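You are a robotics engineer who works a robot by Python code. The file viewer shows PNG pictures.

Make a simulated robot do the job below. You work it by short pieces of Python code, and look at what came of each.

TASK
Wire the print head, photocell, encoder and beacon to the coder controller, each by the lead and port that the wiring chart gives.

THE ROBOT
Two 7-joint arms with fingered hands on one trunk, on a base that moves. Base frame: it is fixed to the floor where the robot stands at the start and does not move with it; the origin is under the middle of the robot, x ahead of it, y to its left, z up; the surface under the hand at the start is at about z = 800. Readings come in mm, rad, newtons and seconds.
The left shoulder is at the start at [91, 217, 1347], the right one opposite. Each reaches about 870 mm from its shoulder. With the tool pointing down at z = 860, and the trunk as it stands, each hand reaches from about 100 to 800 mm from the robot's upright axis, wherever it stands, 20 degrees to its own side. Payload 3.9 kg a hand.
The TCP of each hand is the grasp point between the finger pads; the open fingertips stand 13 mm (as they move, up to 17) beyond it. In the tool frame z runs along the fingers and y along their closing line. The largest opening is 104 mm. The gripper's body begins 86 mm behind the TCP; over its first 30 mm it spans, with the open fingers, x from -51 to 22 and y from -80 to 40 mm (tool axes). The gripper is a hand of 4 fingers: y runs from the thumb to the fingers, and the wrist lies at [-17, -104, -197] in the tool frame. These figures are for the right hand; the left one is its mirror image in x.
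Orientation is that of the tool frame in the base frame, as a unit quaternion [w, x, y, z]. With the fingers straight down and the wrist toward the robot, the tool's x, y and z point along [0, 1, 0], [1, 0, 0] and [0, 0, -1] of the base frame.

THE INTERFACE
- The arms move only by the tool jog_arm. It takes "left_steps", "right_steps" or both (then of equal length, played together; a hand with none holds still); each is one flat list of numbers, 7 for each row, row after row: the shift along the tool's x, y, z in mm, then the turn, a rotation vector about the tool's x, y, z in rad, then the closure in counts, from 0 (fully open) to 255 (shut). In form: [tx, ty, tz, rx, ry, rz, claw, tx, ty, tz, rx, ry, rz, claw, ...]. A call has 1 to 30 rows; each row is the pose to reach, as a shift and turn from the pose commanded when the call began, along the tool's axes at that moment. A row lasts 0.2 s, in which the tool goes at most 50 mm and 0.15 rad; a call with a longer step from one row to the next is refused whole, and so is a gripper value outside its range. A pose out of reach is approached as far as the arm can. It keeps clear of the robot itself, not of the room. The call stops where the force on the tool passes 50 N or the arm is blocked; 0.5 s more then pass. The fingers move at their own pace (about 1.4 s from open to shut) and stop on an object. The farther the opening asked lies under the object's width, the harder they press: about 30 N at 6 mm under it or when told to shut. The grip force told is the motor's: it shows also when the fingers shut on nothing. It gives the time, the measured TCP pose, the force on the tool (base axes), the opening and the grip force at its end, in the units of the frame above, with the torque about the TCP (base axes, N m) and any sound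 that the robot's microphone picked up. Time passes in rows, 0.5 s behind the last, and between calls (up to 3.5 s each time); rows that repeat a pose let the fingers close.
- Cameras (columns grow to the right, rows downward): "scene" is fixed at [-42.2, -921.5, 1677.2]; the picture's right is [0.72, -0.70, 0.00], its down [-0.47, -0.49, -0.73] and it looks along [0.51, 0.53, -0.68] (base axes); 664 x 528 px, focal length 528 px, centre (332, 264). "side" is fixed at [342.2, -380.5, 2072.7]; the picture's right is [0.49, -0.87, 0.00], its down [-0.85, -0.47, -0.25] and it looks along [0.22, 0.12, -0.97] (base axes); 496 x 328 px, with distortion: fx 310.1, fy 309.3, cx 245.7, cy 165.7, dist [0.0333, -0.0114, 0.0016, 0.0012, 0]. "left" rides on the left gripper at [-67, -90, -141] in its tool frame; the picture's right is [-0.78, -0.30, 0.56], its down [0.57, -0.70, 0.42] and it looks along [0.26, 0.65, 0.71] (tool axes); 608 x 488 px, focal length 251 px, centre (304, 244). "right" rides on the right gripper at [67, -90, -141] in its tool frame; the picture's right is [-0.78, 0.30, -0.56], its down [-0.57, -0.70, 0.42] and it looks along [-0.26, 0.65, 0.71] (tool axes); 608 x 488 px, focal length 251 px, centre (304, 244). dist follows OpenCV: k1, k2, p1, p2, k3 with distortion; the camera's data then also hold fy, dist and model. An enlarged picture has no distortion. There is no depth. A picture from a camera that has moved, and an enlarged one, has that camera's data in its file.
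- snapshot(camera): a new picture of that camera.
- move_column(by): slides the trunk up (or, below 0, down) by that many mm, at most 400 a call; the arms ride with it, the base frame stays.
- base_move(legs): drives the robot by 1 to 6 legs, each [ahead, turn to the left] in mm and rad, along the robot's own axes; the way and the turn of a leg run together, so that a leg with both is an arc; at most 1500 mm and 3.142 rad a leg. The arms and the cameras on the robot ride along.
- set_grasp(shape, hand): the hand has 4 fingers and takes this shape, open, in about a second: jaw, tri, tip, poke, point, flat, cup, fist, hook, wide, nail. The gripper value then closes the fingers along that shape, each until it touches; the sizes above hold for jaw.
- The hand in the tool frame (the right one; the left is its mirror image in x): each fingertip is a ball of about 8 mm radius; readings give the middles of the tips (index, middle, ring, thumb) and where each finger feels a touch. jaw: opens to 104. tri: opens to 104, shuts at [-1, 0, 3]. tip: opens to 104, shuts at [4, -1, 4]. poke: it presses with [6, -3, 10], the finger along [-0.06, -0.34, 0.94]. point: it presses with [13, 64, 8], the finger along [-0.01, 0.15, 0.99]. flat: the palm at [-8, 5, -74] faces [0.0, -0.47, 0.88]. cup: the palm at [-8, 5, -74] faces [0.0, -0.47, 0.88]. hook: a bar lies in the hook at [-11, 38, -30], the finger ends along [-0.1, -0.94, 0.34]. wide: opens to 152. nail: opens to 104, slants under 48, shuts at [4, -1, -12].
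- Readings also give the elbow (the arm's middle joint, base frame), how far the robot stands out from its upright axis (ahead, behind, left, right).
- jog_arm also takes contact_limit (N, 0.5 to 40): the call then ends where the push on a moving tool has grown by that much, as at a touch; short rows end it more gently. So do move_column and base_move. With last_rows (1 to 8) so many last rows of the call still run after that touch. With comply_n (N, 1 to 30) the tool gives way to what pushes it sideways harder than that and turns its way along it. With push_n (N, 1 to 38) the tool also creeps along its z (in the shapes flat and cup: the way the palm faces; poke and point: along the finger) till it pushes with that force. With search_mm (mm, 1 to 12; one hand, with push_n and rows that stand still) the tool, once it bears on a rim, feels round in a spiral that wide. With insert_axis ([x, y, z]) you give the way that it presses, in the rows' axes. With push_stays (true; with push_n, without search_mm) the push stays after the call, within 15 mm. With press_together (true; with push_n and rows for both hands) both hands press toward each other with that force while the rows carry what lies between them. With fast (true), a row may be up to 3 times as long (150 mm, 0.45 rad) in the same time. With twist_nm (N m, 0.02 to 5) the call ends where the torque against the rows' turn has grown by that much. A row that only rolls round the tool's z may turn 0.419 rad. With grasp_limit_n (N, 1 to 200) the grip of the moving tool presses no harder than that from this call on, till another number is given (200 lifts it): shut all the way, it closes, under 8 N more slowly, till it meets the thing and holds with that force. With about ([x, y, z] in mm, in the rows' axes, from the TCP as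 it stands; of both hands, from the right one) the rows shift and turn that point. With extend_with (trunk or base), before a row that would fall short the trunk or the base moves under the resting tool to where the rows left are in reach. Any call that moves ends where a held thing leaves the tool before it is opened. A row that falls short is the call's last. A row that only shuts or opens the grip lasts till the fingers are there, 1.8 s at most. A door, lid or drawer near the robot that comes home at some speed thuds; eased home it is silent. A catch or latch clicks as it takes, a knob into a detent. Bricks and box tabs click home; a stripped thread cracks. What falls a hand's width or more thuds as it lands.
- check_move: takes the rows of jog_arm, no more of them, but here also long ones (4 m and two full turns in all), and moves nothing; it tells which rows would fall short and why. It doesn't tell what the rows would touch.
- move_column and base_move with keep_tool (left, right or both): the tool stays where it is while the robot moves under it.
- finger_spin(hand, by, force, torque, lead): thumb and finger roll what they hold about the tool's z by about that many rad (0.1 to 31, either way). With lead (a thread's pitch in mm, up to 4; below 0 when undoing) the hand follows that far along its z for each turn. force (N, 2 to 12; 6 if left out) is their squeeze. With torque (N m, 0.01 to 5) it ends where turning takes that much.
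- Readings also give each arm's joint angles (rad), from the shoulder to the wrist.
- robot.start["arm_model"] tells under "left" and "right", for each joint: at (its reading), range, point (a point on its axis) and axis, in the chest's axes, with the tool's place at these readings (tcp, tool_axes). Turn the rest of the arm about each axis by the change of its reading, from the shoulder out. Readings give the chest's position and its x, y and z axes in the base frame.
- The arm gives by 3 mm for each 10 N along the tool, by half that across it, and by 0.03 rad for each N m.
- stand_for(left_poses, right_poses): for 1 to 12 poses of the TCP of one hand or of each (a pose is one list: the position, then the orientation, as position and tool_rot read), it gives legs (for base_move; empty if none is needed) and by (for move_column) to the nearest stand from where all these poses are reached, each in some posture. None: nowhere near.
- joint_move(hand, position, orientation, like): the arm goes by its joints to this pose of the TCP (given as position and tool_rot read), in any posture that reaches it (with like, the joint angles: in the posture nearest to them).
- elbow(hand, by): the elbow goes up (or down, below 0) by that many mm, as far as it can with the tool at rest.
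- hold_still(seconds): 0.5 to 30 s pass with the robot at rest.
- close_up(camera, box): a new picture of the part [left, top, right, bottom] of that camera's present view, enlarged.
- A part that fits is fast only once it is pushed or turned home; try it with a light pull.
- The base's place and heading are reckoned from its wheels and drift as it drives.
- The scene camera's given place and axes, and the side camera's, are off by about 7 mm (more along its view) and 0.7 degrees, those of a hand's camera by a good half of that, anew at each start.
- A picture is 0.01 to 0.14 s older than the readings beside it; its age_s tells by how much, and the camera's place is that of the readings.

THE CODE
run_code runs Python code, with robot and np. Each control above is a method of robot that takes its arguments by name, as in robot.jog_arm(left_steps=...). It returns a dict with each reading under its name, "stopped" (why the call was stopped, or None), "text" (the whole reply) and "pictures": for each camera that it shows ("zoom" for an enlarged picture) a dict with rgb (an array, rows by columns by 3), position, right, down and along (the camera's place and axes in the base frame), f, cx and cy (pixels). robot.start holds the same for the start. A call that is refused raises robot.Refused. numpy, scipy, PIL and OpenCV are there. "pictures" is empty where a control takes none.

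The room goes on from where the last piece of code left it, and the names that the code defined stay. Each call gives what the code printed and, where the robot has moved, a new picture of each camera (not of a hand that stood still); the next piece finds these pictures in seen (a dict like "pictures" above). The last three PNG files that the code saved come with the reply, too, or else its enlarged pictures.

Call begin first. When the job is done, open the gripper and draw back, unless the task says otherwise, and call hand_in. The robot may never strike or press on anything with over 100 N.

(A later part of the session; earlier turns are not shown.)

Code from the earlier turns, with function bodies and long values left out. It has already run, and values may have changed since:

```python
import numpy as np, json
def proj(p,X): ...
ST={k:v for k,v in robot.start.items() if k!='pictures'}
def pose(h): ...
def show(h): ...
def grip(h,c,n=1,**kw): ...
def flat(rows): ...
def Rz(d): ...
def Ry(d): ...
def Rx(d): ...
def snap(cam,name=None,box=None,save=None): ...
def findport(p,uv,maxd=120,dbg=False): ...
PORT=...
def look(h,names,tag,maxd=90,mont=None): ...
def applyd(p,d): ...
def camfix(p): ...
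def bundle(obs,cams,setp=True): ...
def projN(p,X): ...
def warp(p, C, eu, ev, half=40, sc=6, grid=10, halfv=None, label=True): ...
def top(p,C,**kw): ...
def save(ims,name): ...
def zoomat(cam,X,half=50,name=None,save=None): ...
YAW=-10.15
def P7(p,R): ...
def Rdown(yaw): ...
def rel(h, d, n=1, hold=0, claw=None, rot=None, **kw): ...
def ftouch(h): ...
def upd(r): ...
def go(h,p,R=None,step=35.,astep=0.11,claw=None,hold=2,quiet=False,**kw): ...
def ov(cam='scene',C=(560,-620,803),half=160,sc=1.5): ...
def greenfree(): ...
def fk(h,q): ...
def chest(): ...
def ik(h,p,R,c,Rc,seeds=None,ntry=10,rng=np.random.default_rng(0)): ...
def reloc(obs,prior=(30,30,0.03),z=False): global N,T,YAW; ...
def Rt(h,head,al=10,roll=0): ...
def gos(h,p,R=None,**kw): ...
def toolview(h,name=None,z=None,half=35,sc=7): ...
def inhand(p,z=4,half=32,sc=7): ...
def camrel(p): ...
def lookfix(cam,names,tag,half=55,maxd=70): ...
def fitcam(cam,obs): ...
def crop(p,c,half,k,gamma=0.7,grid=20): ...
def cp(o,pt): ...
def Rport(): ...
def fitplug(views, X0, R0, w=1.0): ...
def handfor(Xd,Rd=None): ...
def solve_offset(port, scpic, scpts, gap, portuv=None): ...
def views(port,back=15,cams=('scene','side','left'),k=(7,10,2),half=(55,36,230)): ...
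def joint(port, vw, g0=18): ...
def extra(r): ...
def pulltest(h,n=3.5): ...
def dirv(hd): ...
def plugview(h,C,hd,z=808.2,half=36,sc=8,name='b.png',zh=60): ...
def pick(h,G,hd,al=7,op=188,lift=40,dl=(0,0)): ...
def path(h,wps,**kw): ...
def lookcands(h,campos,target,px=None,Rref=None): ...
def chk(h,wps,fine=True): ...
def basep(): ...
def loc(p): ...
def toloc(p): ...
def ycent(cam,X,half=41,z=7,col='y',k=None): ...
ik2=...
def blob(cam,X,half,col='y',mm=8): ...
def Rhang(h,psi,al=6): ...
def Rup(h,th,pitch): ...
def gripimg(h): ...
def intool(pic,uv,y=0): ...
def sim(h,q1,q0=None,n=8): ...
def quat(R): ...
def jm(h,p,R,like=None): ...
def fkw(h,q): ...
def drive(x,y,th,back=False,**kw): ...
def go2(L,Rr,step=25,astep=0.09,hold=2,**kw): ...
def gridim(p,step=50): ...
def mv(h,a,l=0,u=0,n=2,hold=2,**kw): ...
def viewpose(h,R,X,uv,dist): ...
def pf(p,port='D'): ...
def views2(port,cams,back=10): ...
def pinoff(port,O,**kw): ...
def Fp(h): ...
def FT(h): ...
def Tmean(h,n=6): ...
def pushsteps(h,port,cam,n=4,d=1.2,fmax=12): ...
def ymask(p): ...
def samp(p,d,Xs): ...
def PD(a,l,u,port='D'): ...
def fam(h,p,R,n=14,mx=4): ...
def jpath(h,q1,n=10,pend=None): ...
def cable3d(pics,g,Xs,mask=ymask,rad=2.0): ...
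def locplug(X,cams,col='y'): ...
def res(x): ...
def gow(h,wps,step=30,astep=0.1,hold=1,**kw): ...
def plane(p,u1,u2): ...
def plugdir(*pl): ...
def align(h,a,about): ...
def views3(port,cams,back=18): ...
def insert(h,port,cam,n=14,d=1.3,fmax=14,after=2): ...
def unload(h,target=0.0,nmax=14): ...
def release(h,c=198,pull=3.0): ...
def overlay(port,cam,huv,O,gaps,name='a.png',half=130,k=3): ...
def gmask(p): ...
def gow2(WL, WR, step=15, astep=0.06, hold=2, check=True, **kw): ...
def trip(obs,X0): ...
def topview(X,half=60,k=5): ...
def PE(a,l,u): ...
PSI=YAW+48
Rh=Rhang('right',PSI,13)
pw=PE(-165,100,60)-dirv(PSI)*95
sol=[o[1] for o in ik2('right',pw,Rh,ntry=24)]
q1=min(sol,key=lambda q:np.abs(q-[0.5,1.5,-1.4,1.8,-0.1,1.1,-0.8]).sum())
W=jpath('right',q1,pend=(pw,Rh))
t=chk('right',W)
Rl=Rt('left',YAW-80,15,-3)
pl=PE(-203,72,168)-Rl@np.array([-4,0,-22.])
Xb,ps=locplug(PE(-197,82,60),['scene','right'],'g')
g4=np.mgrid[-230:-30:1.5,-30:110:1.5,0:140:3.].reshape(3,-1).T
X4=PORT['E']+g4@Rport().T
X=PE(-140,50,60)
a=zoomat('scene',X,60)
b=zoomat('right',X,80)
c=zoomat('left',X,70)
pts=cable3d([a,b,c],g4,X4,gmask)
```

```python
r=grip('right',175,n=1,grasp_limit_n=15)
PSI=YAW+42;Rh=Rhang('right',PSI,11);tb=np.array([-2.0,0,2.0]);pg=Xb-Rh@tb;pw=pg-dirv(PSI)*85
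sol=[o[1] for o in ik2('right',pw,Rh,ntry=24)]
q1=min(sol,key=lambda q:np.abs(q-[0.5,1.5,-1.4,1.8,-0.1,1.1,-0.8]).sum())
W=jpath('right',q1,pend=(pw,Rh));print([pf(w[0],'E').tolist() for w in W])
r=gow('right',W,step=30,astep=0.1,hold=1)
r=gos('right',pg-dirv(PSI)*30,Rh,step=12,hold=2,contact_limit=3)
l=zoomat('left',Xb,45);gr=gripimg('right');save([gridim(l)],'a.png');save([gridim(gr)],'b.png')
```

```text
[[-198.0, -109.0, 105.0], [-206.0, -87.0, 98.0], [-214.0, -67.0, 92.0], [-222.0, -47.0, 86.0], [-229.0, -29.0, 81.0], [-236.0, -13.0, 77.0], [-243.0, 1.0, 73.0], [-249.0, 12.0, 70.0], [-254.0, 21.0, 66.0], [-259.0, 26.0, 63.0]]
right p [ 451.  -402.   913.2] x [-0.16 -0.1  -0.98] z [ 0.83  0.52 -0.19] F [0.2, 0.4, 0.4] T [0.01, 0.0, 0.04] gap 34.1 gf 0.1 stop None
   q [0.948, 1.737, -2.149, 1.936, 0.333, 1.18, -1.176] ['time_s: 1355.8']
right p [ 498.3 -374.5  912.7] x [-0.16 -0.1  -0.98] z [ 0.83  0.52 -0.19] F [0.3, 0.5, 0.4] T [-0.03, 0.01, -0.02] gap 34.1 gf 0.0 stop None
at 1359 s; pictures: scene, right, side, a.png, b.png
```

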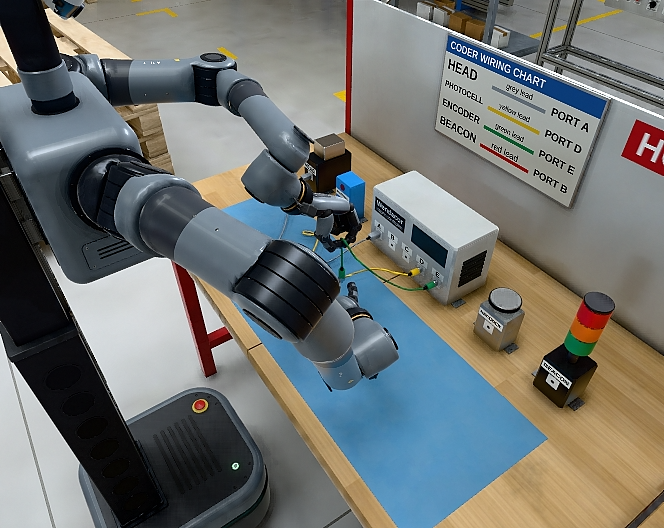

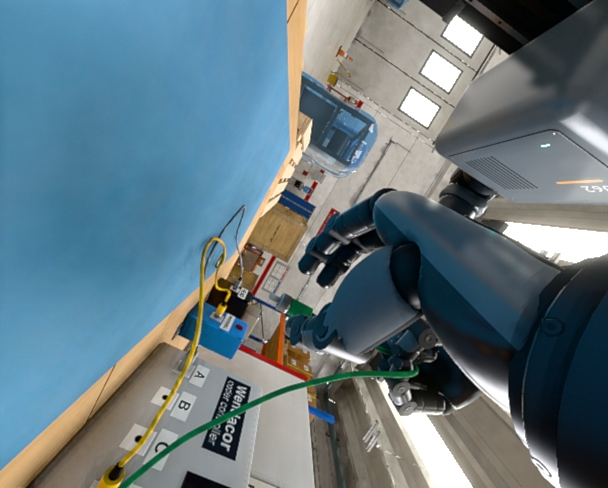

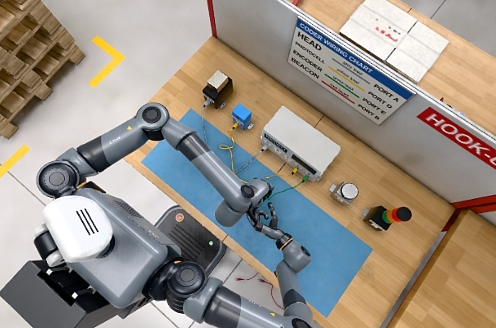

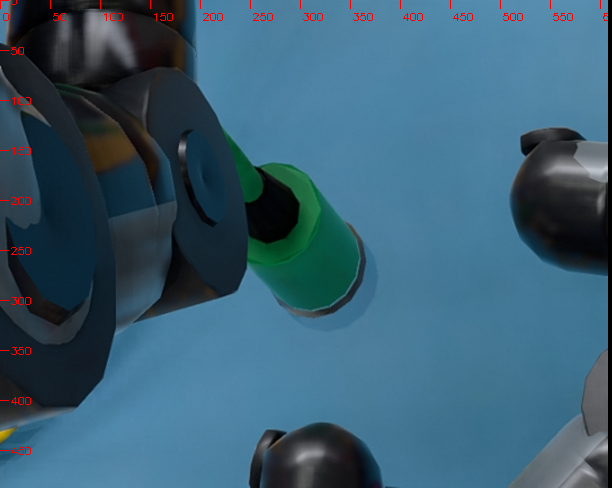

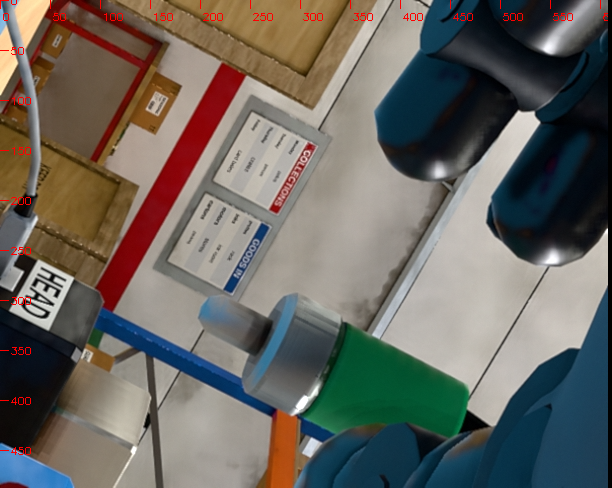

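```python
import inspect
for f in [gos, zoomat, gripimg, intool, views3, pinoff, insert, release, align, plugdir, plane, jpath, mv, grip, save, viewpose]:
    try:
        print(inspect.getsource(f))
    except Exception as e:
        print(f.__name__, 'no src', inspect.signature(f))
print(Xb, pg, PSI, YAW)
show()
```

```text
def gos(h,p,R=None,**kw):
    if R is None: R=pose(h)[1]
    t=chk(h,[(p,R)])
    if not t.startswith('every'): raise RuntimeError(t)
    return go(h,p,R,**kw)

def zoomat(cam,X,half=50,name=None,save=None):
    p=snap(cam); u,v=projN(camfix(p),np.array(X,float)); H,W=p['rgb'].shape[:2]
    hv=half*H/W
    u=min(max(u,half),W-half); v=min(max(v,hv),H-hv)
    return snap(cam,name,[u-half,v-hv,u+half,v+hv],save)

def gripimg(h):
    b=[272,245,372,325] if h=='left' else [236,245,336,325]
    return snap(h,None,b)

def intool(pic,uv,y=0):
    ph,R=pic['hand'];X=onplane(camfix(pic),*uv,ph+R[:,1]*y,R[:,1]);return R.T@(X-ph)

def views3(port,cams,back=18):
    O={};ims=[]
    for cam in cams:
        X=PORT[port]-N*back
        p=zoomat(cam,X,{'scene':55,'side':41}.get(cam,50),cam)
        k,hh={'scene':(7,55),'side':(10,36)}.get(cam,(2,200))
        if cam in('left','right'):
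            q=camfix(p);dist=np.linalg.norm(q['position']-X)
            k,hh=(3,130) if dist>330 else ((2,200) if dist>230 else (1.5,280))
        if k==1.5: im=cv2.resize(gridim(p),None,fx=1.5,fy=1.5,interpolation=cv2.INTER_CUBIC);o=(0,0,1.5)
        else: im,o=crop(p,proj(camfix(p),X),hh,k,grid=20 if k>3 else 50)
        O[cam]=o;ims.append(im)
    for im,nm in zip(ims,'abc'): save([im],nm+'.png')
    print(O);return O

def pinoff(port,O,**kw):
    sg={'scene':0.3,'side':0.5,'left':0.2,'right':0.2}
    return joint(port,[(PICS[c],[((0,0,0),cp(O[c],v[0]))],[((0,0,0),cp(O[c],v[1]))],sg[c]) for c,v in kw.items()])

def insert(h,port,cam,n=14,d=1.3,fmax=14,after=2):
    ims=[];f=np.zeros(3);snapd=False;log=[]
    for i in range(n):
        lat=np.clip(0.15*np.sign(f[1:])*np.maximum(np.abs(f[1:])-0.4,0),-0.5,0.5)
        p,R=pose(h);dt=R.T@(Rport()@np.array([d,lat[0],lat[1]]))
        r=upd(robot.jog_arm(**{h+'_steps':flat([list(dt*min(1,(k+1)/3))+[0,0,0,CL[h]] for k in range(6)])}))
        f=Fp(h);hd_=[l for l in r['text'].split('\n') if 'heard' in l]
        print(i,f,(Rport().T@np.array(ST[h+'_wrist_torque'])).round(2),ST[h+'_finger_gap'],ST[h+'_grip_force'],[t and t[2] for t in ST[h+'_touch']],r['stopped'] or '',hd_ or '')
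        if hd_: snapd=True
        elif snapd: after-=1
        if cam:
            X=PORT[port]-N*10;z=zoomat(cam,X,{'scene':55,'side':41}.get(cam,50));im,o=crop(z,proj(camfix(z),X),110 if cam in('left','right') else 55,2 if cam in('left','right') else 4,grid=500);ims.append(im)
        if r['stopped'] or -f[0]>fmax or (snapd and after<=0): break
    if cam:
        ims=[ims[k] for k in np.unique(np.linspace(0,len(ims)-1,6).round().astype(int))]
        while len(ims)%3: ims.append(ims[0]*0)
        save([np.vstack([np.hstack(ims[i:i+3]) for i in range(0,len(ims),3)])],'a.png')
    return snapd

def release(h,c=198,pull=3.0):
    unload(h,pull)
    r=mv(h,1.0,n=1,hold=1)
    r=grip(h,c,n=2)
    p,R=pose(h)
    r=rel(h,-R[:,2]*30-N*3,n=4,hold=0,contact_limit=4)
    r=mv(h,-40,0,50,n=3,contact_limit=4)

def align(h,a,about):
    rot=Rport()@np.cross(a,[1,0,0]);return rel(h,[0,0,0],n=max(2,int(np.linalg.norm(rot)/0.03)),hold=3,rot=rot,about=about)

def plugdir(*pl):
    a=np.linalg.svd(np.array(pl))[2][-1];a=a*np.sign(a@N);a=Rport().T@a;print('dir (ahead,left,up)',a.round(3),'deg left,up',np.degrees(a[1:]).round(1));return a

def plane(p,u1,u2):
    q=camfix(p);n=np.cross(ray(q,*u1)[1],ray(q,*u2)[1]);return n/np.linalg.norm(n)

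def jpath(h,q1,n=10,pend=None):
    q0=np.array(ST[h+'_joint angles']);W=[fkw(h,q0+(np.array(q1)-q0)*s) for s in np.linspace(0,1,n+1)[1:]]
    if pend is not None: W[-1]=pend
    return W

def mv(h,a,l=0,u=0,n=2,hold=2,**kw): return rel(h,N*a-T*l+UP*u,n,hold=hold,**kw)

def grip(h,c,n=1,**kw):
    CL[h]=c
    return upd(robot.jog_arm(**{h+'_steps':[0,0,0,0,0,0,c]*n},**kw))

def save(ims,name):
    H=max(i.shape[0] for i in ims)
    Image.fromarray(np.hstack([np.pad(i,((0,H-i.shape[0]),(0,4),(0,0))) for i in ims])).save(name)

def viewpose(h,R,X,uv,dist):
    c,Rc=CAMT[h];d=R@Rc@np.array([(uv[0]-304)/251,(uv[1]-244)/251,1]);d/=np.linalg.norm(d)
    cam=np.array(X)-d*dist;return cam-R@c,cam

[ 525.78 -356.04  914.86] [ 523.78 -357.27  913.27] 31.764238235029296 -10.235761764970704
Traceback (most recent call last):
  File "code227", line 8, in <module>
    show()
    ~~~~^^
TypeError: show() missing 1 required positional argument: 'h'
at 1359 s; pictures: none, as the robot has not moved
```

```python
show('left');show('right')
z0=zoomat('left',Xb,45)
r=gos('right',pg,Rh,step=6,contact_limit=3)
show('right')
z=zoomat('left',Xb,45); g=gripimg('right')
save([gridim(z0),gridim(z)],'a.png'); save([gridim(g)],'b.png')
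print(ST['right_fingertips'] if 'right_fingertips' in ST else [k for k in ST.keys()])
```

```text
left p [ 517.5 -368.7  997.6] x [ 0.02  0.97 -0.26] z [ 0.05 -0.26 -0.96] F [0.1, 0.2, -0.9] T [0.0, -0.01, -0.01] gap 0.1 gf 4.0 stop None
right p [ 498.3 -374.5  912.7] x [-0.16 -0.1  -0.98] z [ 0.83  0.52 -0.19] F [0.3, 0.5, 0.4] T [-0.03, 0.01, -0.02] gap 34.1 gf 0.0 stop None
right p [ 525.1 -354.8  913.6] x [-0.16 -0.1  -0.98] z [ 0.83  0.52 -0.19] F [-0.1, -0.2, 0.3] T [0.03, -0.02, -0.06] gap 34.1 gf 0.0 stop None
right p [ 525.1 -354.8  913.6] x [-0.16 -0.1  -0.98] z [ 0.83  0.52 -0.19] F [-0.1, -0.2, 0.3] T [0.03, -0.02, -0.06] gap 34.1 gf 0.0 stop None
[[8.3, 24.0, 3.3], [-11.1, 23.6, 2.7], [-29.9, -7.1, -54.0], [0.3, -24.6, 3.3]]
at 1365 s; pictures: scene, right, side, a.png, b.png
```

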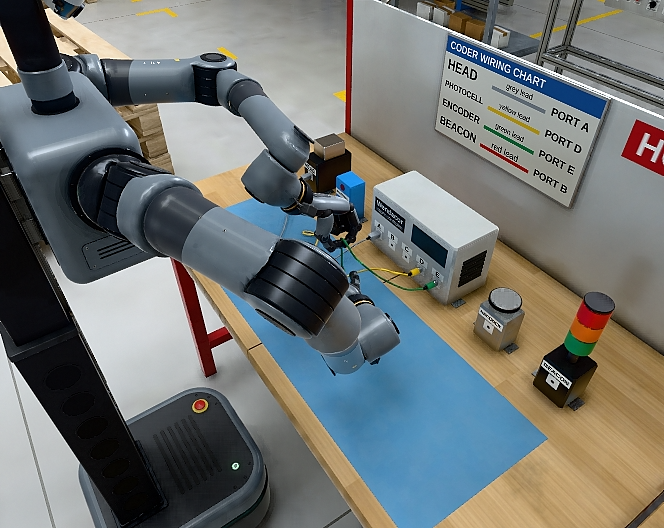

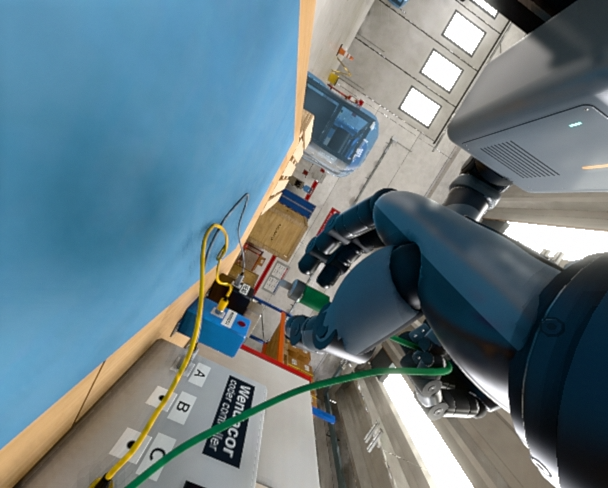

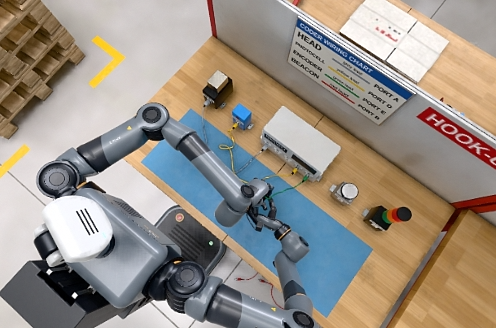

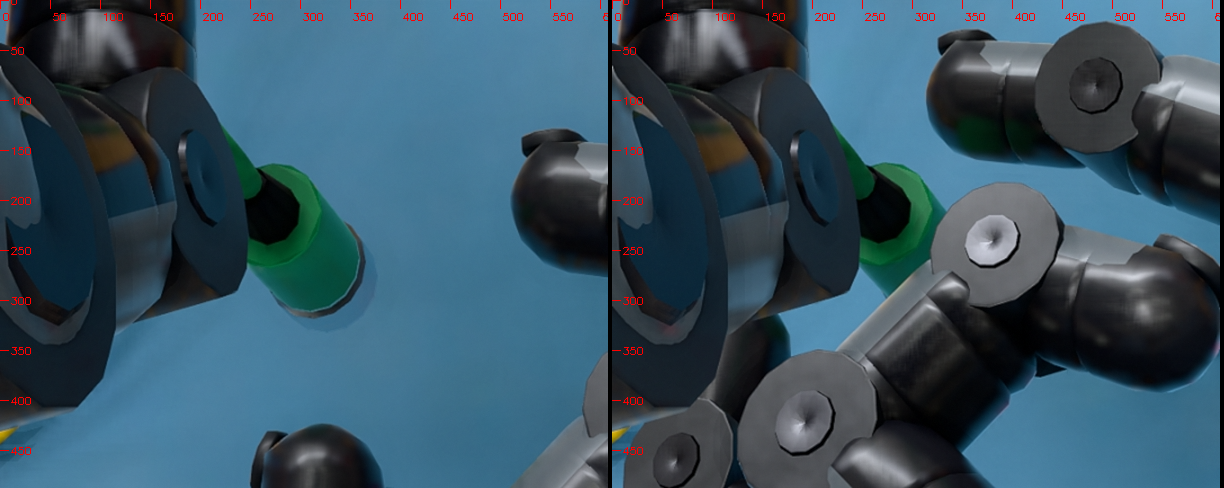

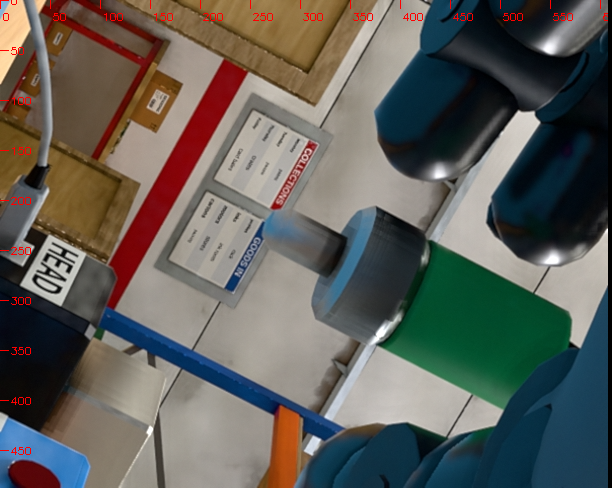

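```python
p,R=pose('right')
print('collar front',intool(g,(338,256)),'pin tip',intool(g,(274,228)))
for t in ST['right_fingertips']:
    print(t,np.round(proj(camfix(z),p+R@np.array(t)),0))
for t in [(0,0,0),(0,0,2.5),(-11,0,0),(15,0,5)]:
    print(t,np.round(proj(camfix(z),p+R@np.array(t)),0))
print('Xb',np.round(proj(camfix(z),Xb),0),np.round(proj(camfix(g),Xb),0), R.T@(Xb-p))
```

```text
collar front [15.26 -0.    3.79] pin tip [23.13  0.    6.51]
[8.3, 24.0, 3.3] [208. 418.]
[-11.1, 23.6, 2.7] [143. 361.]
[-29.9, -7.1, -54.0] [563. 316.]
[0.3, -24.6, 3.3] [384. 106.]
(0, 0, 0) [299. 258.]
(0, 0, 2.5) [287. 250.]
(-11, 0, 0) [263. 222.]
(15, 0, 5) [321. 288.]
Xb [303. 247.] [461. 328.] [-1.22 -1.41 -0.31]
at 1365 s; pictures: none, as the robot has not moved
```

```python
p,R=pose('right')
r=rel('right',R@np.array([0,-1.2,-0.3]),n=2,hold=1)
r=grip('right',255,n=4,grasp_limit_n=15)
show('right');print(ST['right_touch'],ST['right_fingertips'])
g=gripimg('right');z=zoomat('left',Xb,45)
save([gridim(g),gridim(z)],'a.png')
```

```text
right p [ 523.9 -356.5  913.1] x [-0.16 -0.1  -0.98] z [ 0.84  0.52 -0.19] F [0.2, -0.2, 0.6] T [-0.01, 0.02, -0.02] gap 34.1 gf 0.2 stop None
right p [ 523.9 -356.3  913.2] x [-0.16 -0.1  -0.98] z [ 0.84  0.52 -0.19] F [0.5, 0.2, 0.9] T [0.0, 0.0, 0.02] gap 0.0 gf 7.5 stop stopped in row 4 (right hand): the held thing left the tool; the commanded pose is now the measured one
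[[8.8, 8.1, -9.5], None, None, [1.1, -3.5, -8.8]] [[7.9, 7.7, 4.2], [-11.0, 3.5, 3.7], [-29.9, -7.1, -54.0], [0.0, -6.8, 2.8]]
at 1371 s; pictures: scene, right, side, a.png
```

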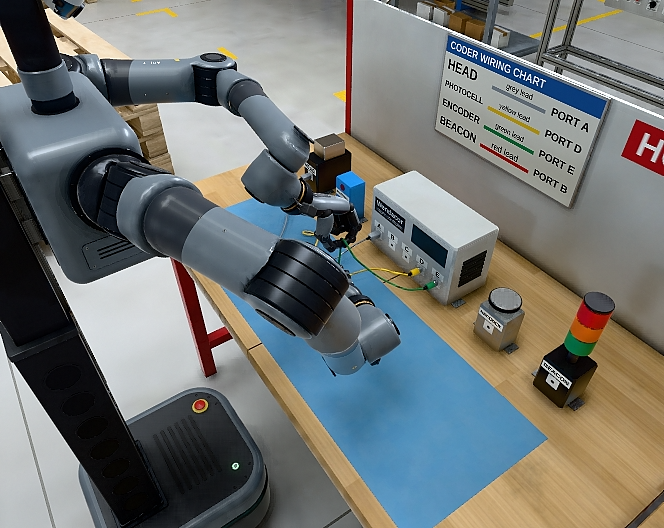

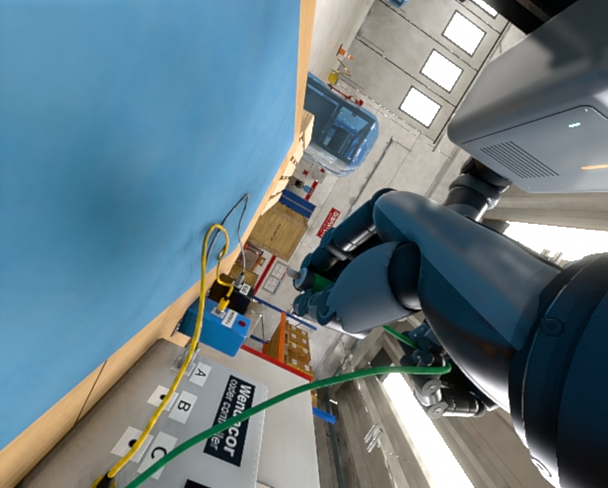

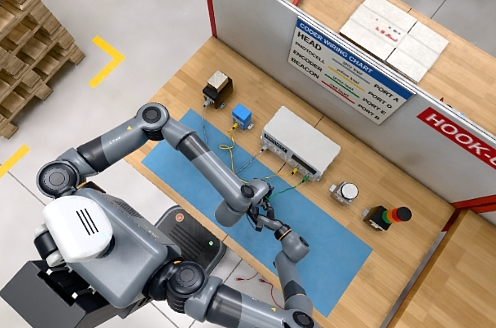

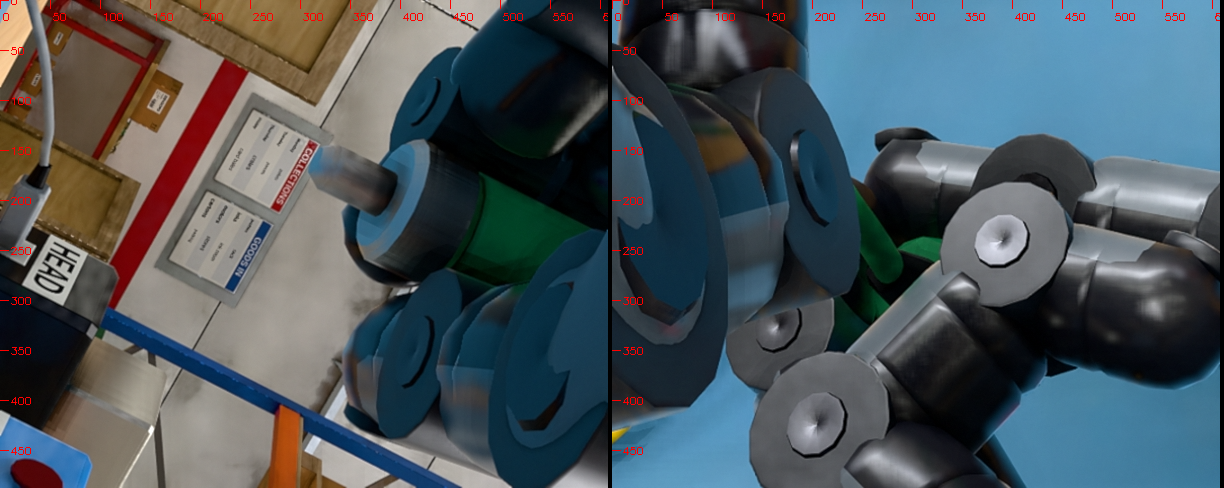

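```python
r=grip('right',175,n=3)
r=upd(robot.hold_still(seconds=15))
show('right');show('left')
g=gripimg('right');z=zoomat('left',Xb,45)
save([gridim(g),gridim(z)],'a.png')
p,R=pose('right')
for t in ST['right_fingertips']:
    print(t,np.round(proj(camfix(z),p+R@np.array(t)),0))
```

```text
right p [ 523.9 -356.3  913.1] x [-0.16 -0.1  -0.98] z [ 0.84  0.52 -0.19] F [-0.8, 0.5, -0.4] T [0.03, -0.02, 0.03] gap 31.2 gf 0.1 stop None
left p [ 517.5 -368.7  997.6] x [ 0.02  0.97 -0.26] z [ 0.05 -0.26 -0.96] F [0.5, -0.6, -0.6] T [0.01, 0.0, 0.01] gap 0.1 gf 4.0 stop None
[9.5, 24.6, 3.6] [221. 429.]
[-10.0, 23.9, 3.0] [159. 370.]
[-29.9, -7.1, -54.0] [581. 322.]
[-0.1, -24.7, 3.1] [399. 108.]
at 1388 s; pictures: scene, right, side, a.png
```

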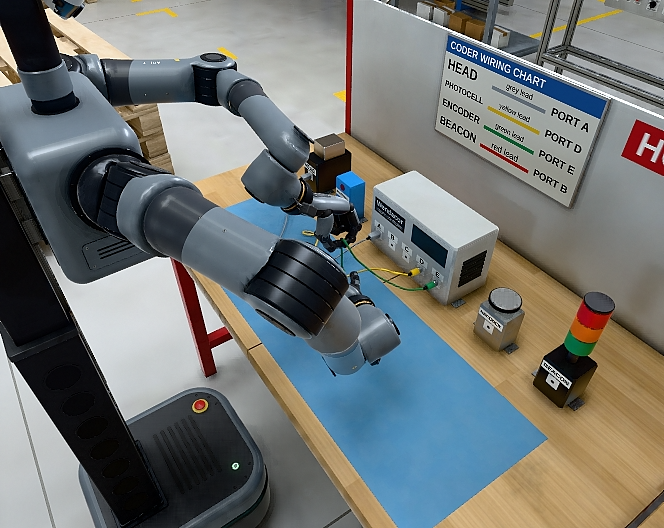

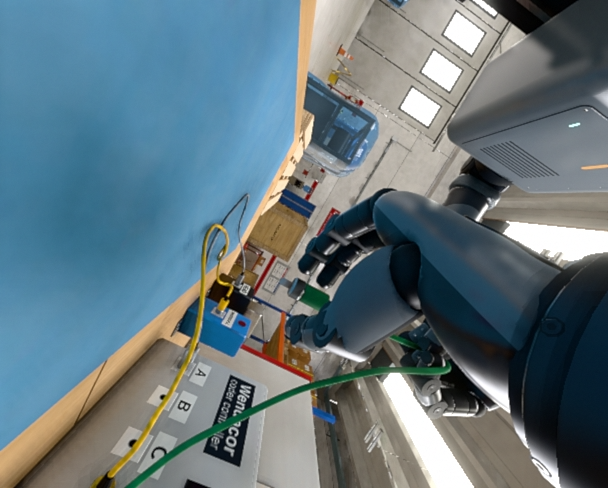

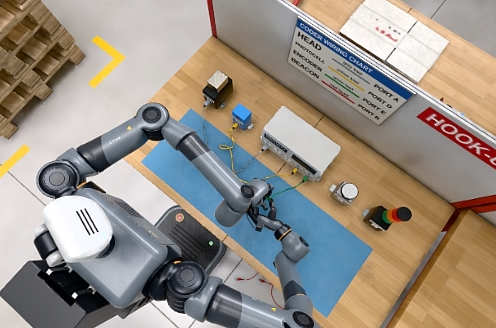

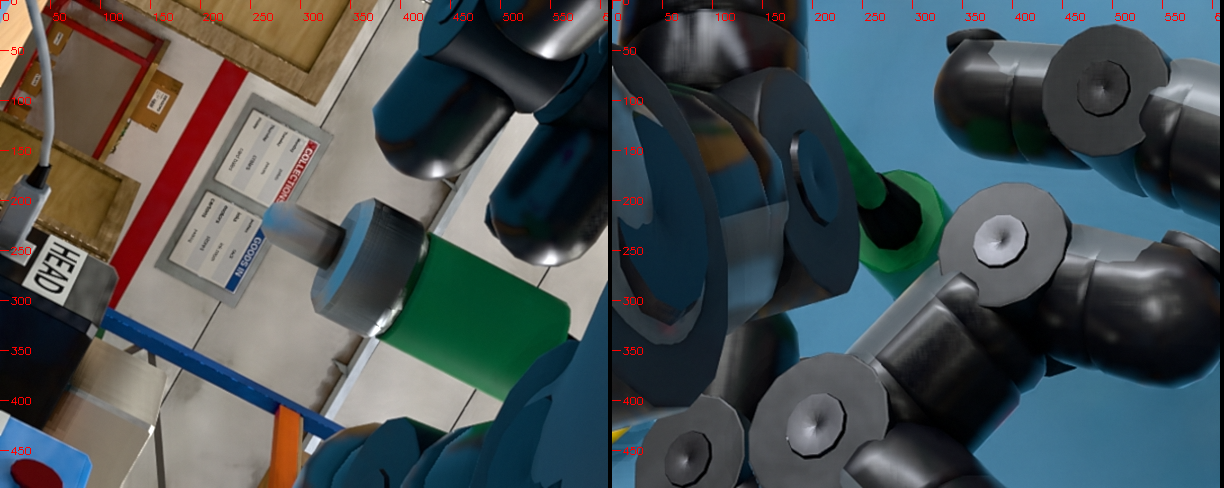

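```python
p,R=pose('right')
r=rel('right',R@np.array([0,-1.5,-3.0]),n=2,hold=3)
def chkgrasp():
    global g,z
    g=gripimg('right');z=zoomat('left',Xb,45)
    save([gridim(g),gridim(z)],'a.png')
    p,R=pose('right')
    for t in ST['right_fingertips']+[(0,0,3),(-11,0,0.9),(15.5,0,6)]:
        print(t,np.round(proj(camfix(z),p+R@np.array(t)),0),np.round(proj(camfix(g),p+R@np.array(t)),0))
chkgrasp()
```

```text
right p [ 523.3 -360.3  912.7] x [-0.16 -0.1  -0.98] z [ 0.84  0.52 -0.19] F [-1.3, 0.2, 0.3] T [0.0, 0.04, -0.02] gap 31.2 gf 0.0 stop None
    right_mean force: [0.15, 0.11, 0.38]
[9.5, 24.6, 3.6] [250. 416.] [408. 115.]
[-10.0, 23.9, 3.0] [189. 357.] [522. 198.]
[-29.9, -7.1, -54.0] [616. 309.] [955. 369.]
[-0.1, -24.7, 3.1] [425.  99.] [345. 496.]
(0, 0, 3) [326. 242.] [411. 309.]
(-11, 0, 0.9) [302. 212.] [490. 351.]
(15.5, 0, 6) [357. 279.] [297. 249.]
at 1390 s; pictures: scene, right, side, a.png
```

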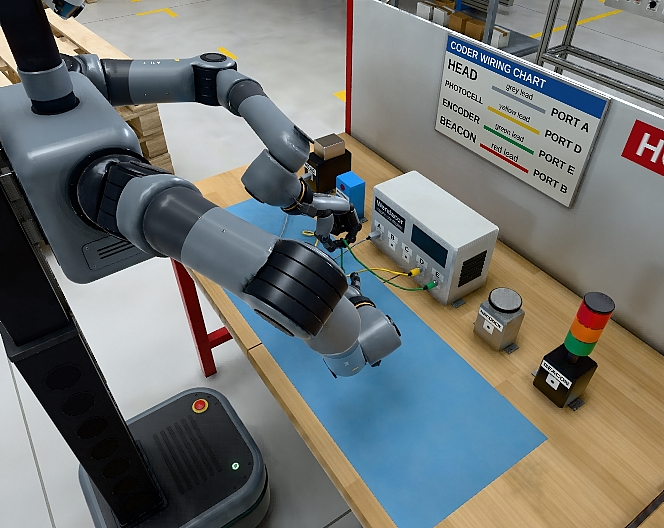

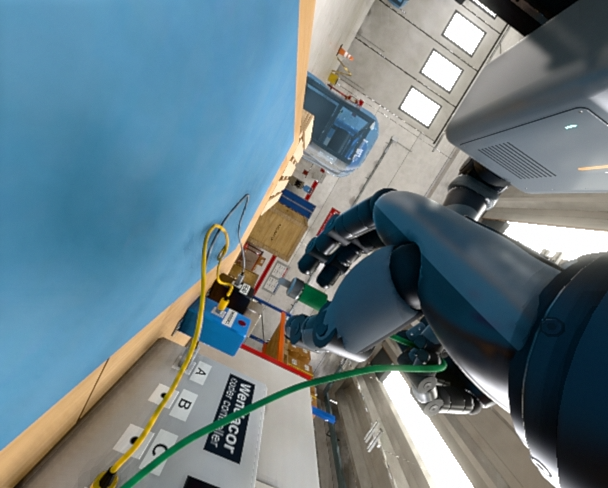

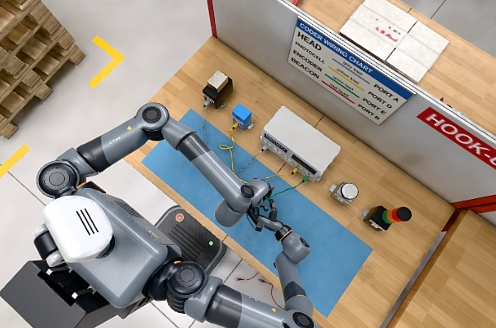

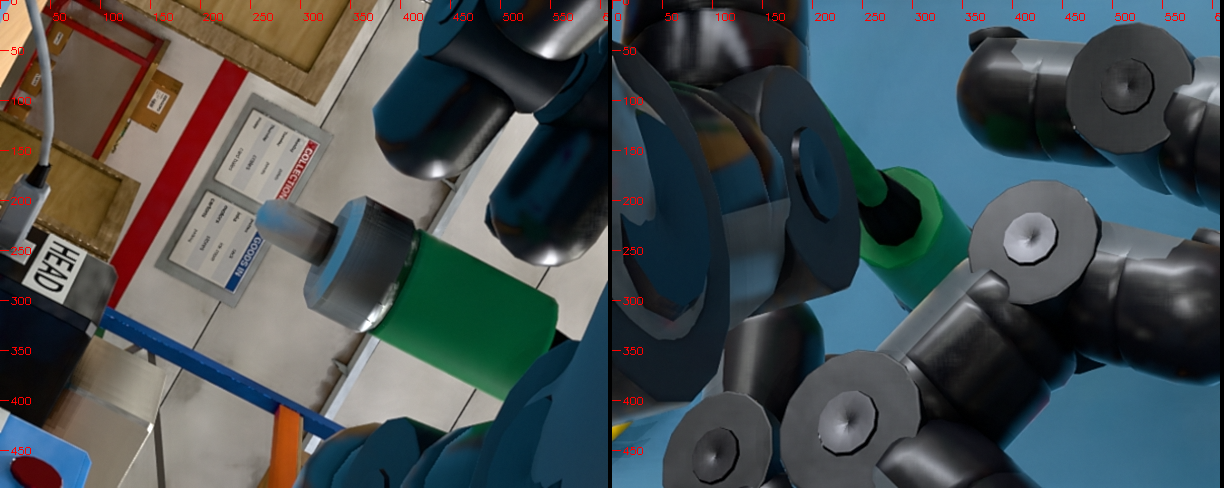

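```python
p,R=pose('right')
r=rel('right',R@np.array([0,0,-0.6]),n=1,hold=1)
r=grip('right',255,n=4,grasp_limit_n=15)
show('right');print(ST['right_touch'],ST['right_fingertips'])
g=gripimg('right');z=zoomat('left',Xb,45)
save([gridim(g),gridim(z)],'a.png')
```

```text
right p [ 523.2 -360.1  912.7] x [-0.16 -0.1  -0.98] z [ 0.84  0.52 -0.19] F [0.0, -0.8, -0.1] T [0.02, 0.02, 0.01] gap 31.2 gf 0.0 stop None
right p [ 523.2 -360.2  912.7] x [-0.16 -0.1  -0.98] z [ 0.84  0.52 -0.19] F [-0.4, 0.0, -0.3] T [0.01, -0.01, 0.0] gap 5.4 gf 15.0 stop None
[[7.3, 4.9, 3.7], [-10.6, 6.3, 1.0], None, [-0.3, -7.7, 2.1]] [[8.1, 9.6, 5.2], [-11.0, 11.3, 5.0], [-29.9, -6.7, -60.9], [-1.2, -13.6, 3.1]]
at 1393 s; pictures: scene, right, side, a.png
```

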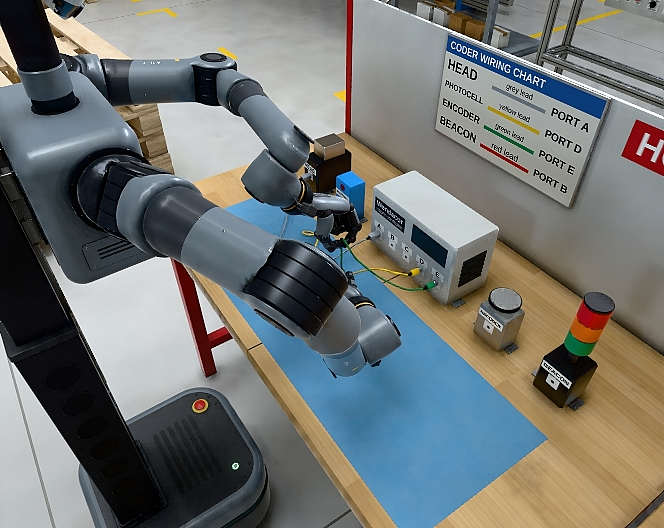

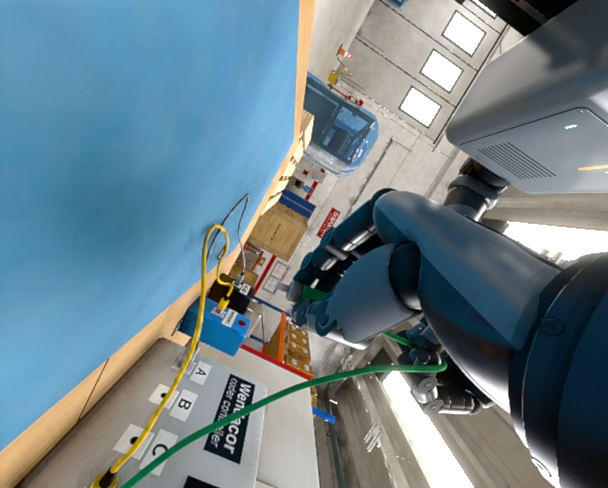

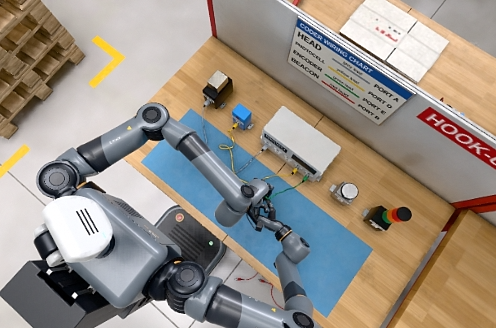

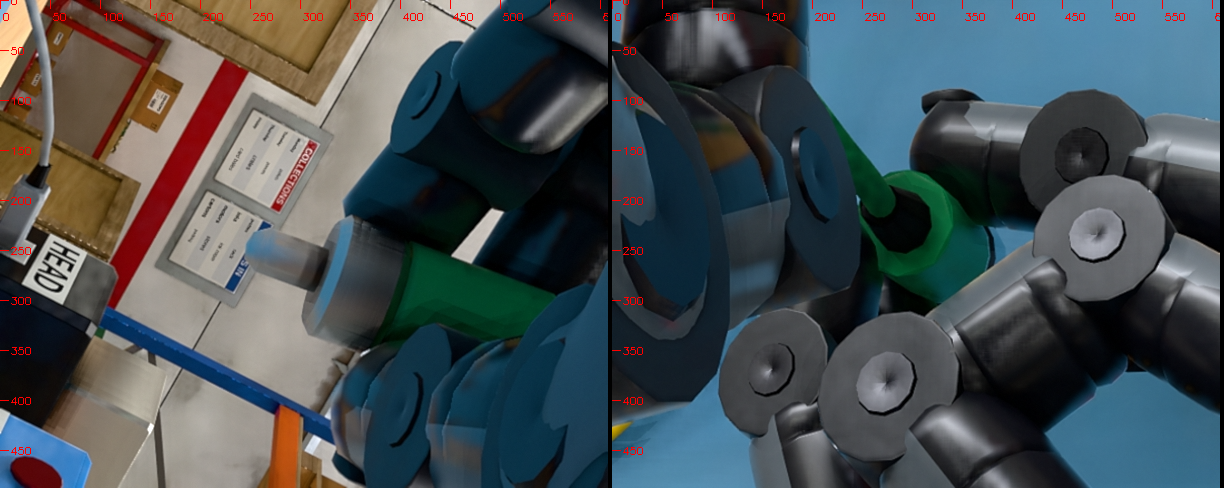

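```python
pL,RL=pose('left')
r=gos('left',np.array([572,-385,980.]),Rt('left',YAW-80,10,0),step=8,contact_limit=3)
r=grip('left',40,n=4)
r=upd(robot.hold_still(seconds=2))
show('left');show('right');print(ST['right_touch'])
a=zoomat('scene',[560,-390,950],70);b=zoomat('side',[560,-390,950],50)
save([a['rgb'],b['rgb']],'a.png')
```

```text
left p [ 571.7 -382.4  978.8] x [ 0.    0.98 -0.18] z [-0.   -0.18 -0.98] F [-1.9, 0.4, -0.2] T [-0.04, 0.01, 0.03] gap 0.1 gf 4.1 stop None
left p [ 571.  -383.7  978.9] x [ 0.    0.98 -0.18] z [-0.   -0.18 -0.98] F [-1.0, 0.0, -0.1] T [0.0, 0.02, 0.01] gap 84.7 gf 0.1 stop None
right p [ 522.1 -359.9  913.8] x [-0.16 -0.1  -0.98] z [ 0.84  0.52 -0.19] F [-0.4, -0.8, -0.4] T [0.04, -0.02, 0.0] gap 4.6 gf 15.4 stop None
[[7.9, 4.8, 3.4], [-10.1, 6.6, 0.7], None, [-0.4, -7.9, 1.8]]
at 1400 s; pictures: scene, left, side, a.png
```

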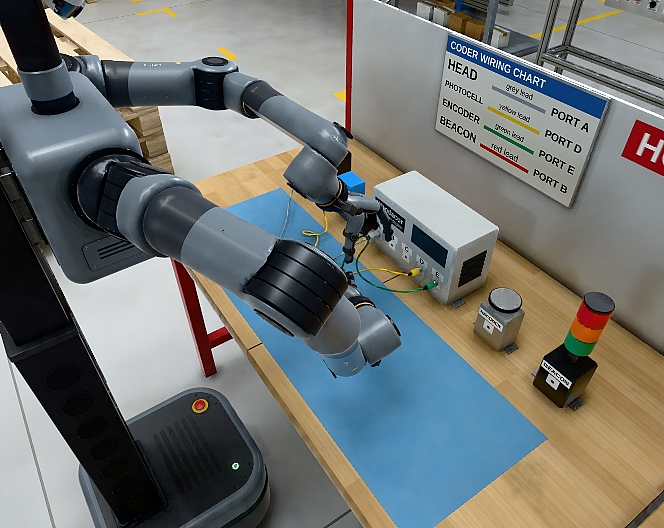

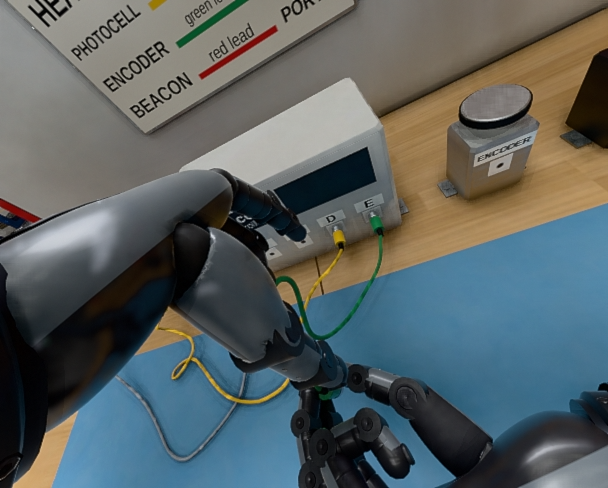

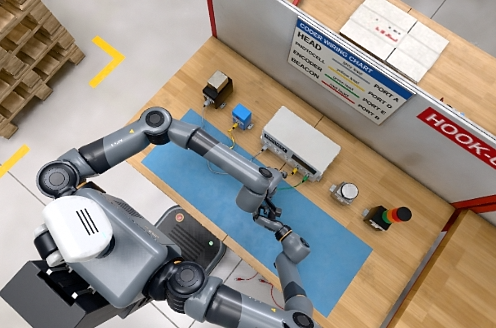

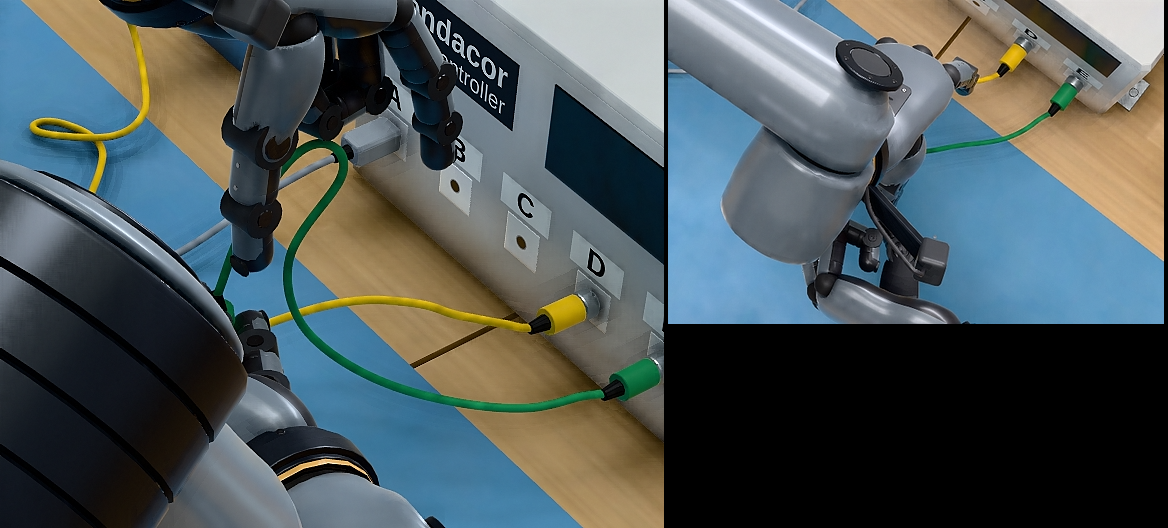

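```python
r=rel('left',[0,10,45],n=5,hold=1,contact_limit=2.5)
a=zoomat('scene',[560,-390,970],70)
r=rel('left',[0,10,45],n=5,hold=1,contact_limit=2.5)
b=zoomat('scene',[560,-390,970],70)
save([a['rgb'],b['rgb']],'a.png');show('right')
```

```text
left p [ 572.  -374.5 1023.2] x [ 0.    0.98 -0.18] z [-0.   -0.18 -0.98] F [-0.4, 0.1, -0.5] T [-0.01, 0.01, 0.02] gap 84.7 gf 0.0 stop None
left p [ 570.4 -364.  1070.2] x [ 0.    0.98 -0.18] z [-0.   -0.18 -0.98] F [-0.1, -0.4, 0.0] T [-0.01, -0.01, 0.0] gap 84.7 gf 0.0 stop None
right p [ 522.1 -359.8  913.9] x [-0.16 -0.1  -0.98] z [ 0.84  0.52 -0.19] F [-0.2, 0.0, 0.8] T [-0.04, -0.02, -0.03] gap 5.2 gf 14.9 stop None
at 1404 s; pictures: scene, left, side, a.png
```

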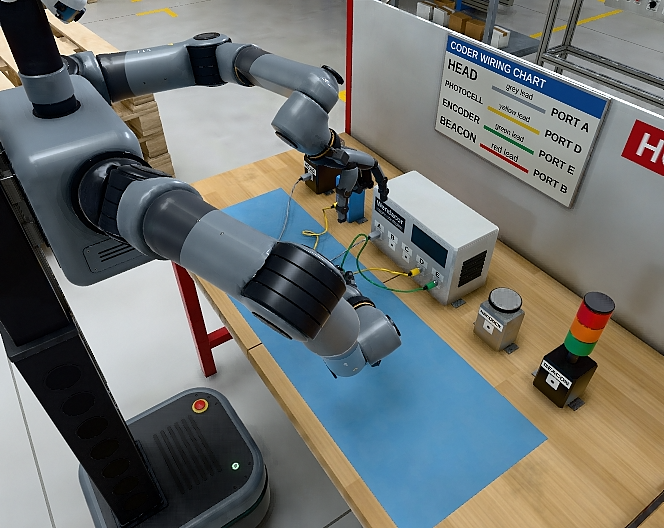

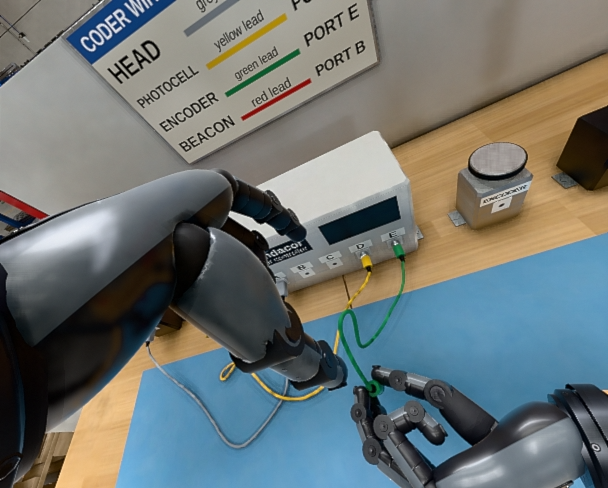

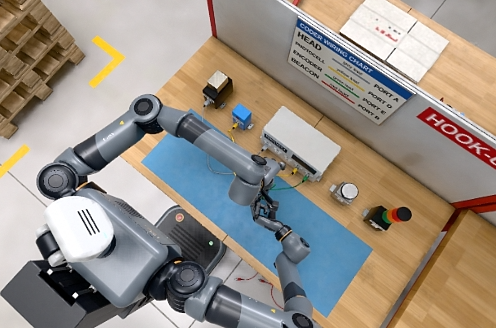

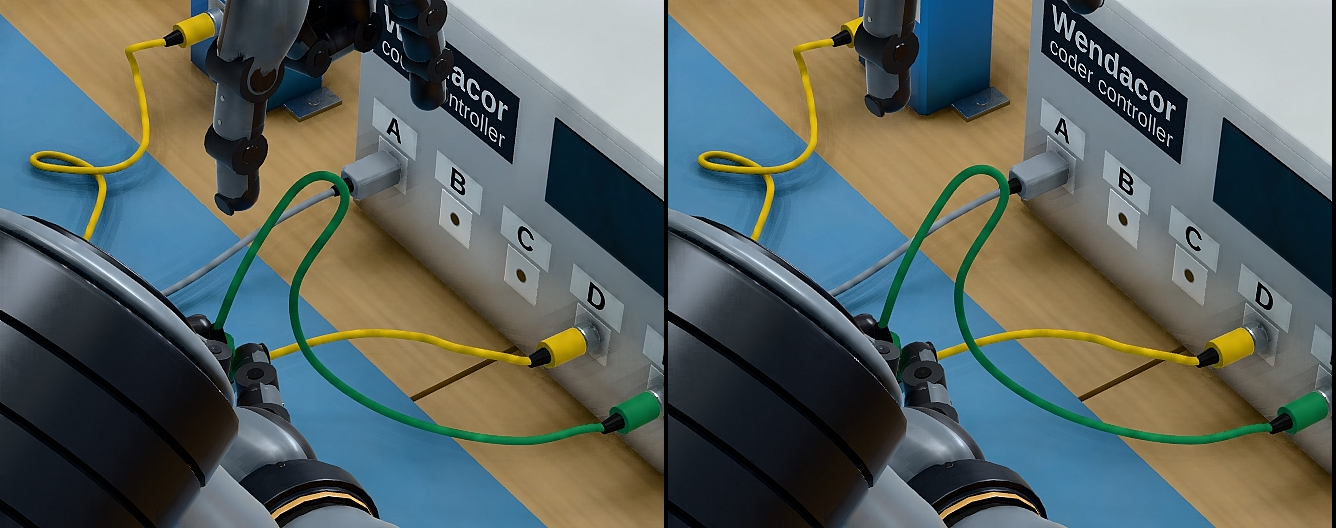

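```python
print(PORT['enc'],PORT['E'],PORT['bea'],PORT['B'])
Rg=Rt('right',YAW,16,45);TIP=np.array([23.5,-1.5,8.5])
pt=PD(-70,0,25,'enc')-Rg@TIP
print(pt,ST['right_joint angles'])
qs=fam('right',pt,Rg)
```

```text
[ 674.36 -626.69  850.6 ] [ 702.   -473.64  850.6 ] [ 646.1  -783.19  850.6 ] [ 729.74 -319.98  850.6 ]
[ 580.54 -612.04  875.74] [0.997, 1.607, -2.042, 1.941, 0.422, 1.031, -1.101]
    0.0 [ 0.23  1.5  -0.55  1.71  1.52 -1.01  1.99] 0.81 [ 127. -508. 1194.]
    0.0 [ 0.11  1.22 -0.16  1.3  -1.73  1.24 -1.58] 0.76 [ 122. -492. 1124.]
    0.0 [ 0.57  1.58 -1.07  1.34 -1.19  0.88 -1.62] 0.98 [ 151. -505. 1226.]
    0.0 [ 1.24  1.62 -1.96  1.38 -0.87  0.7  -1.75] 0.61 [ 179. -493. 1275.]
at 1404 s; pictures: none, as the robot has not moved
```

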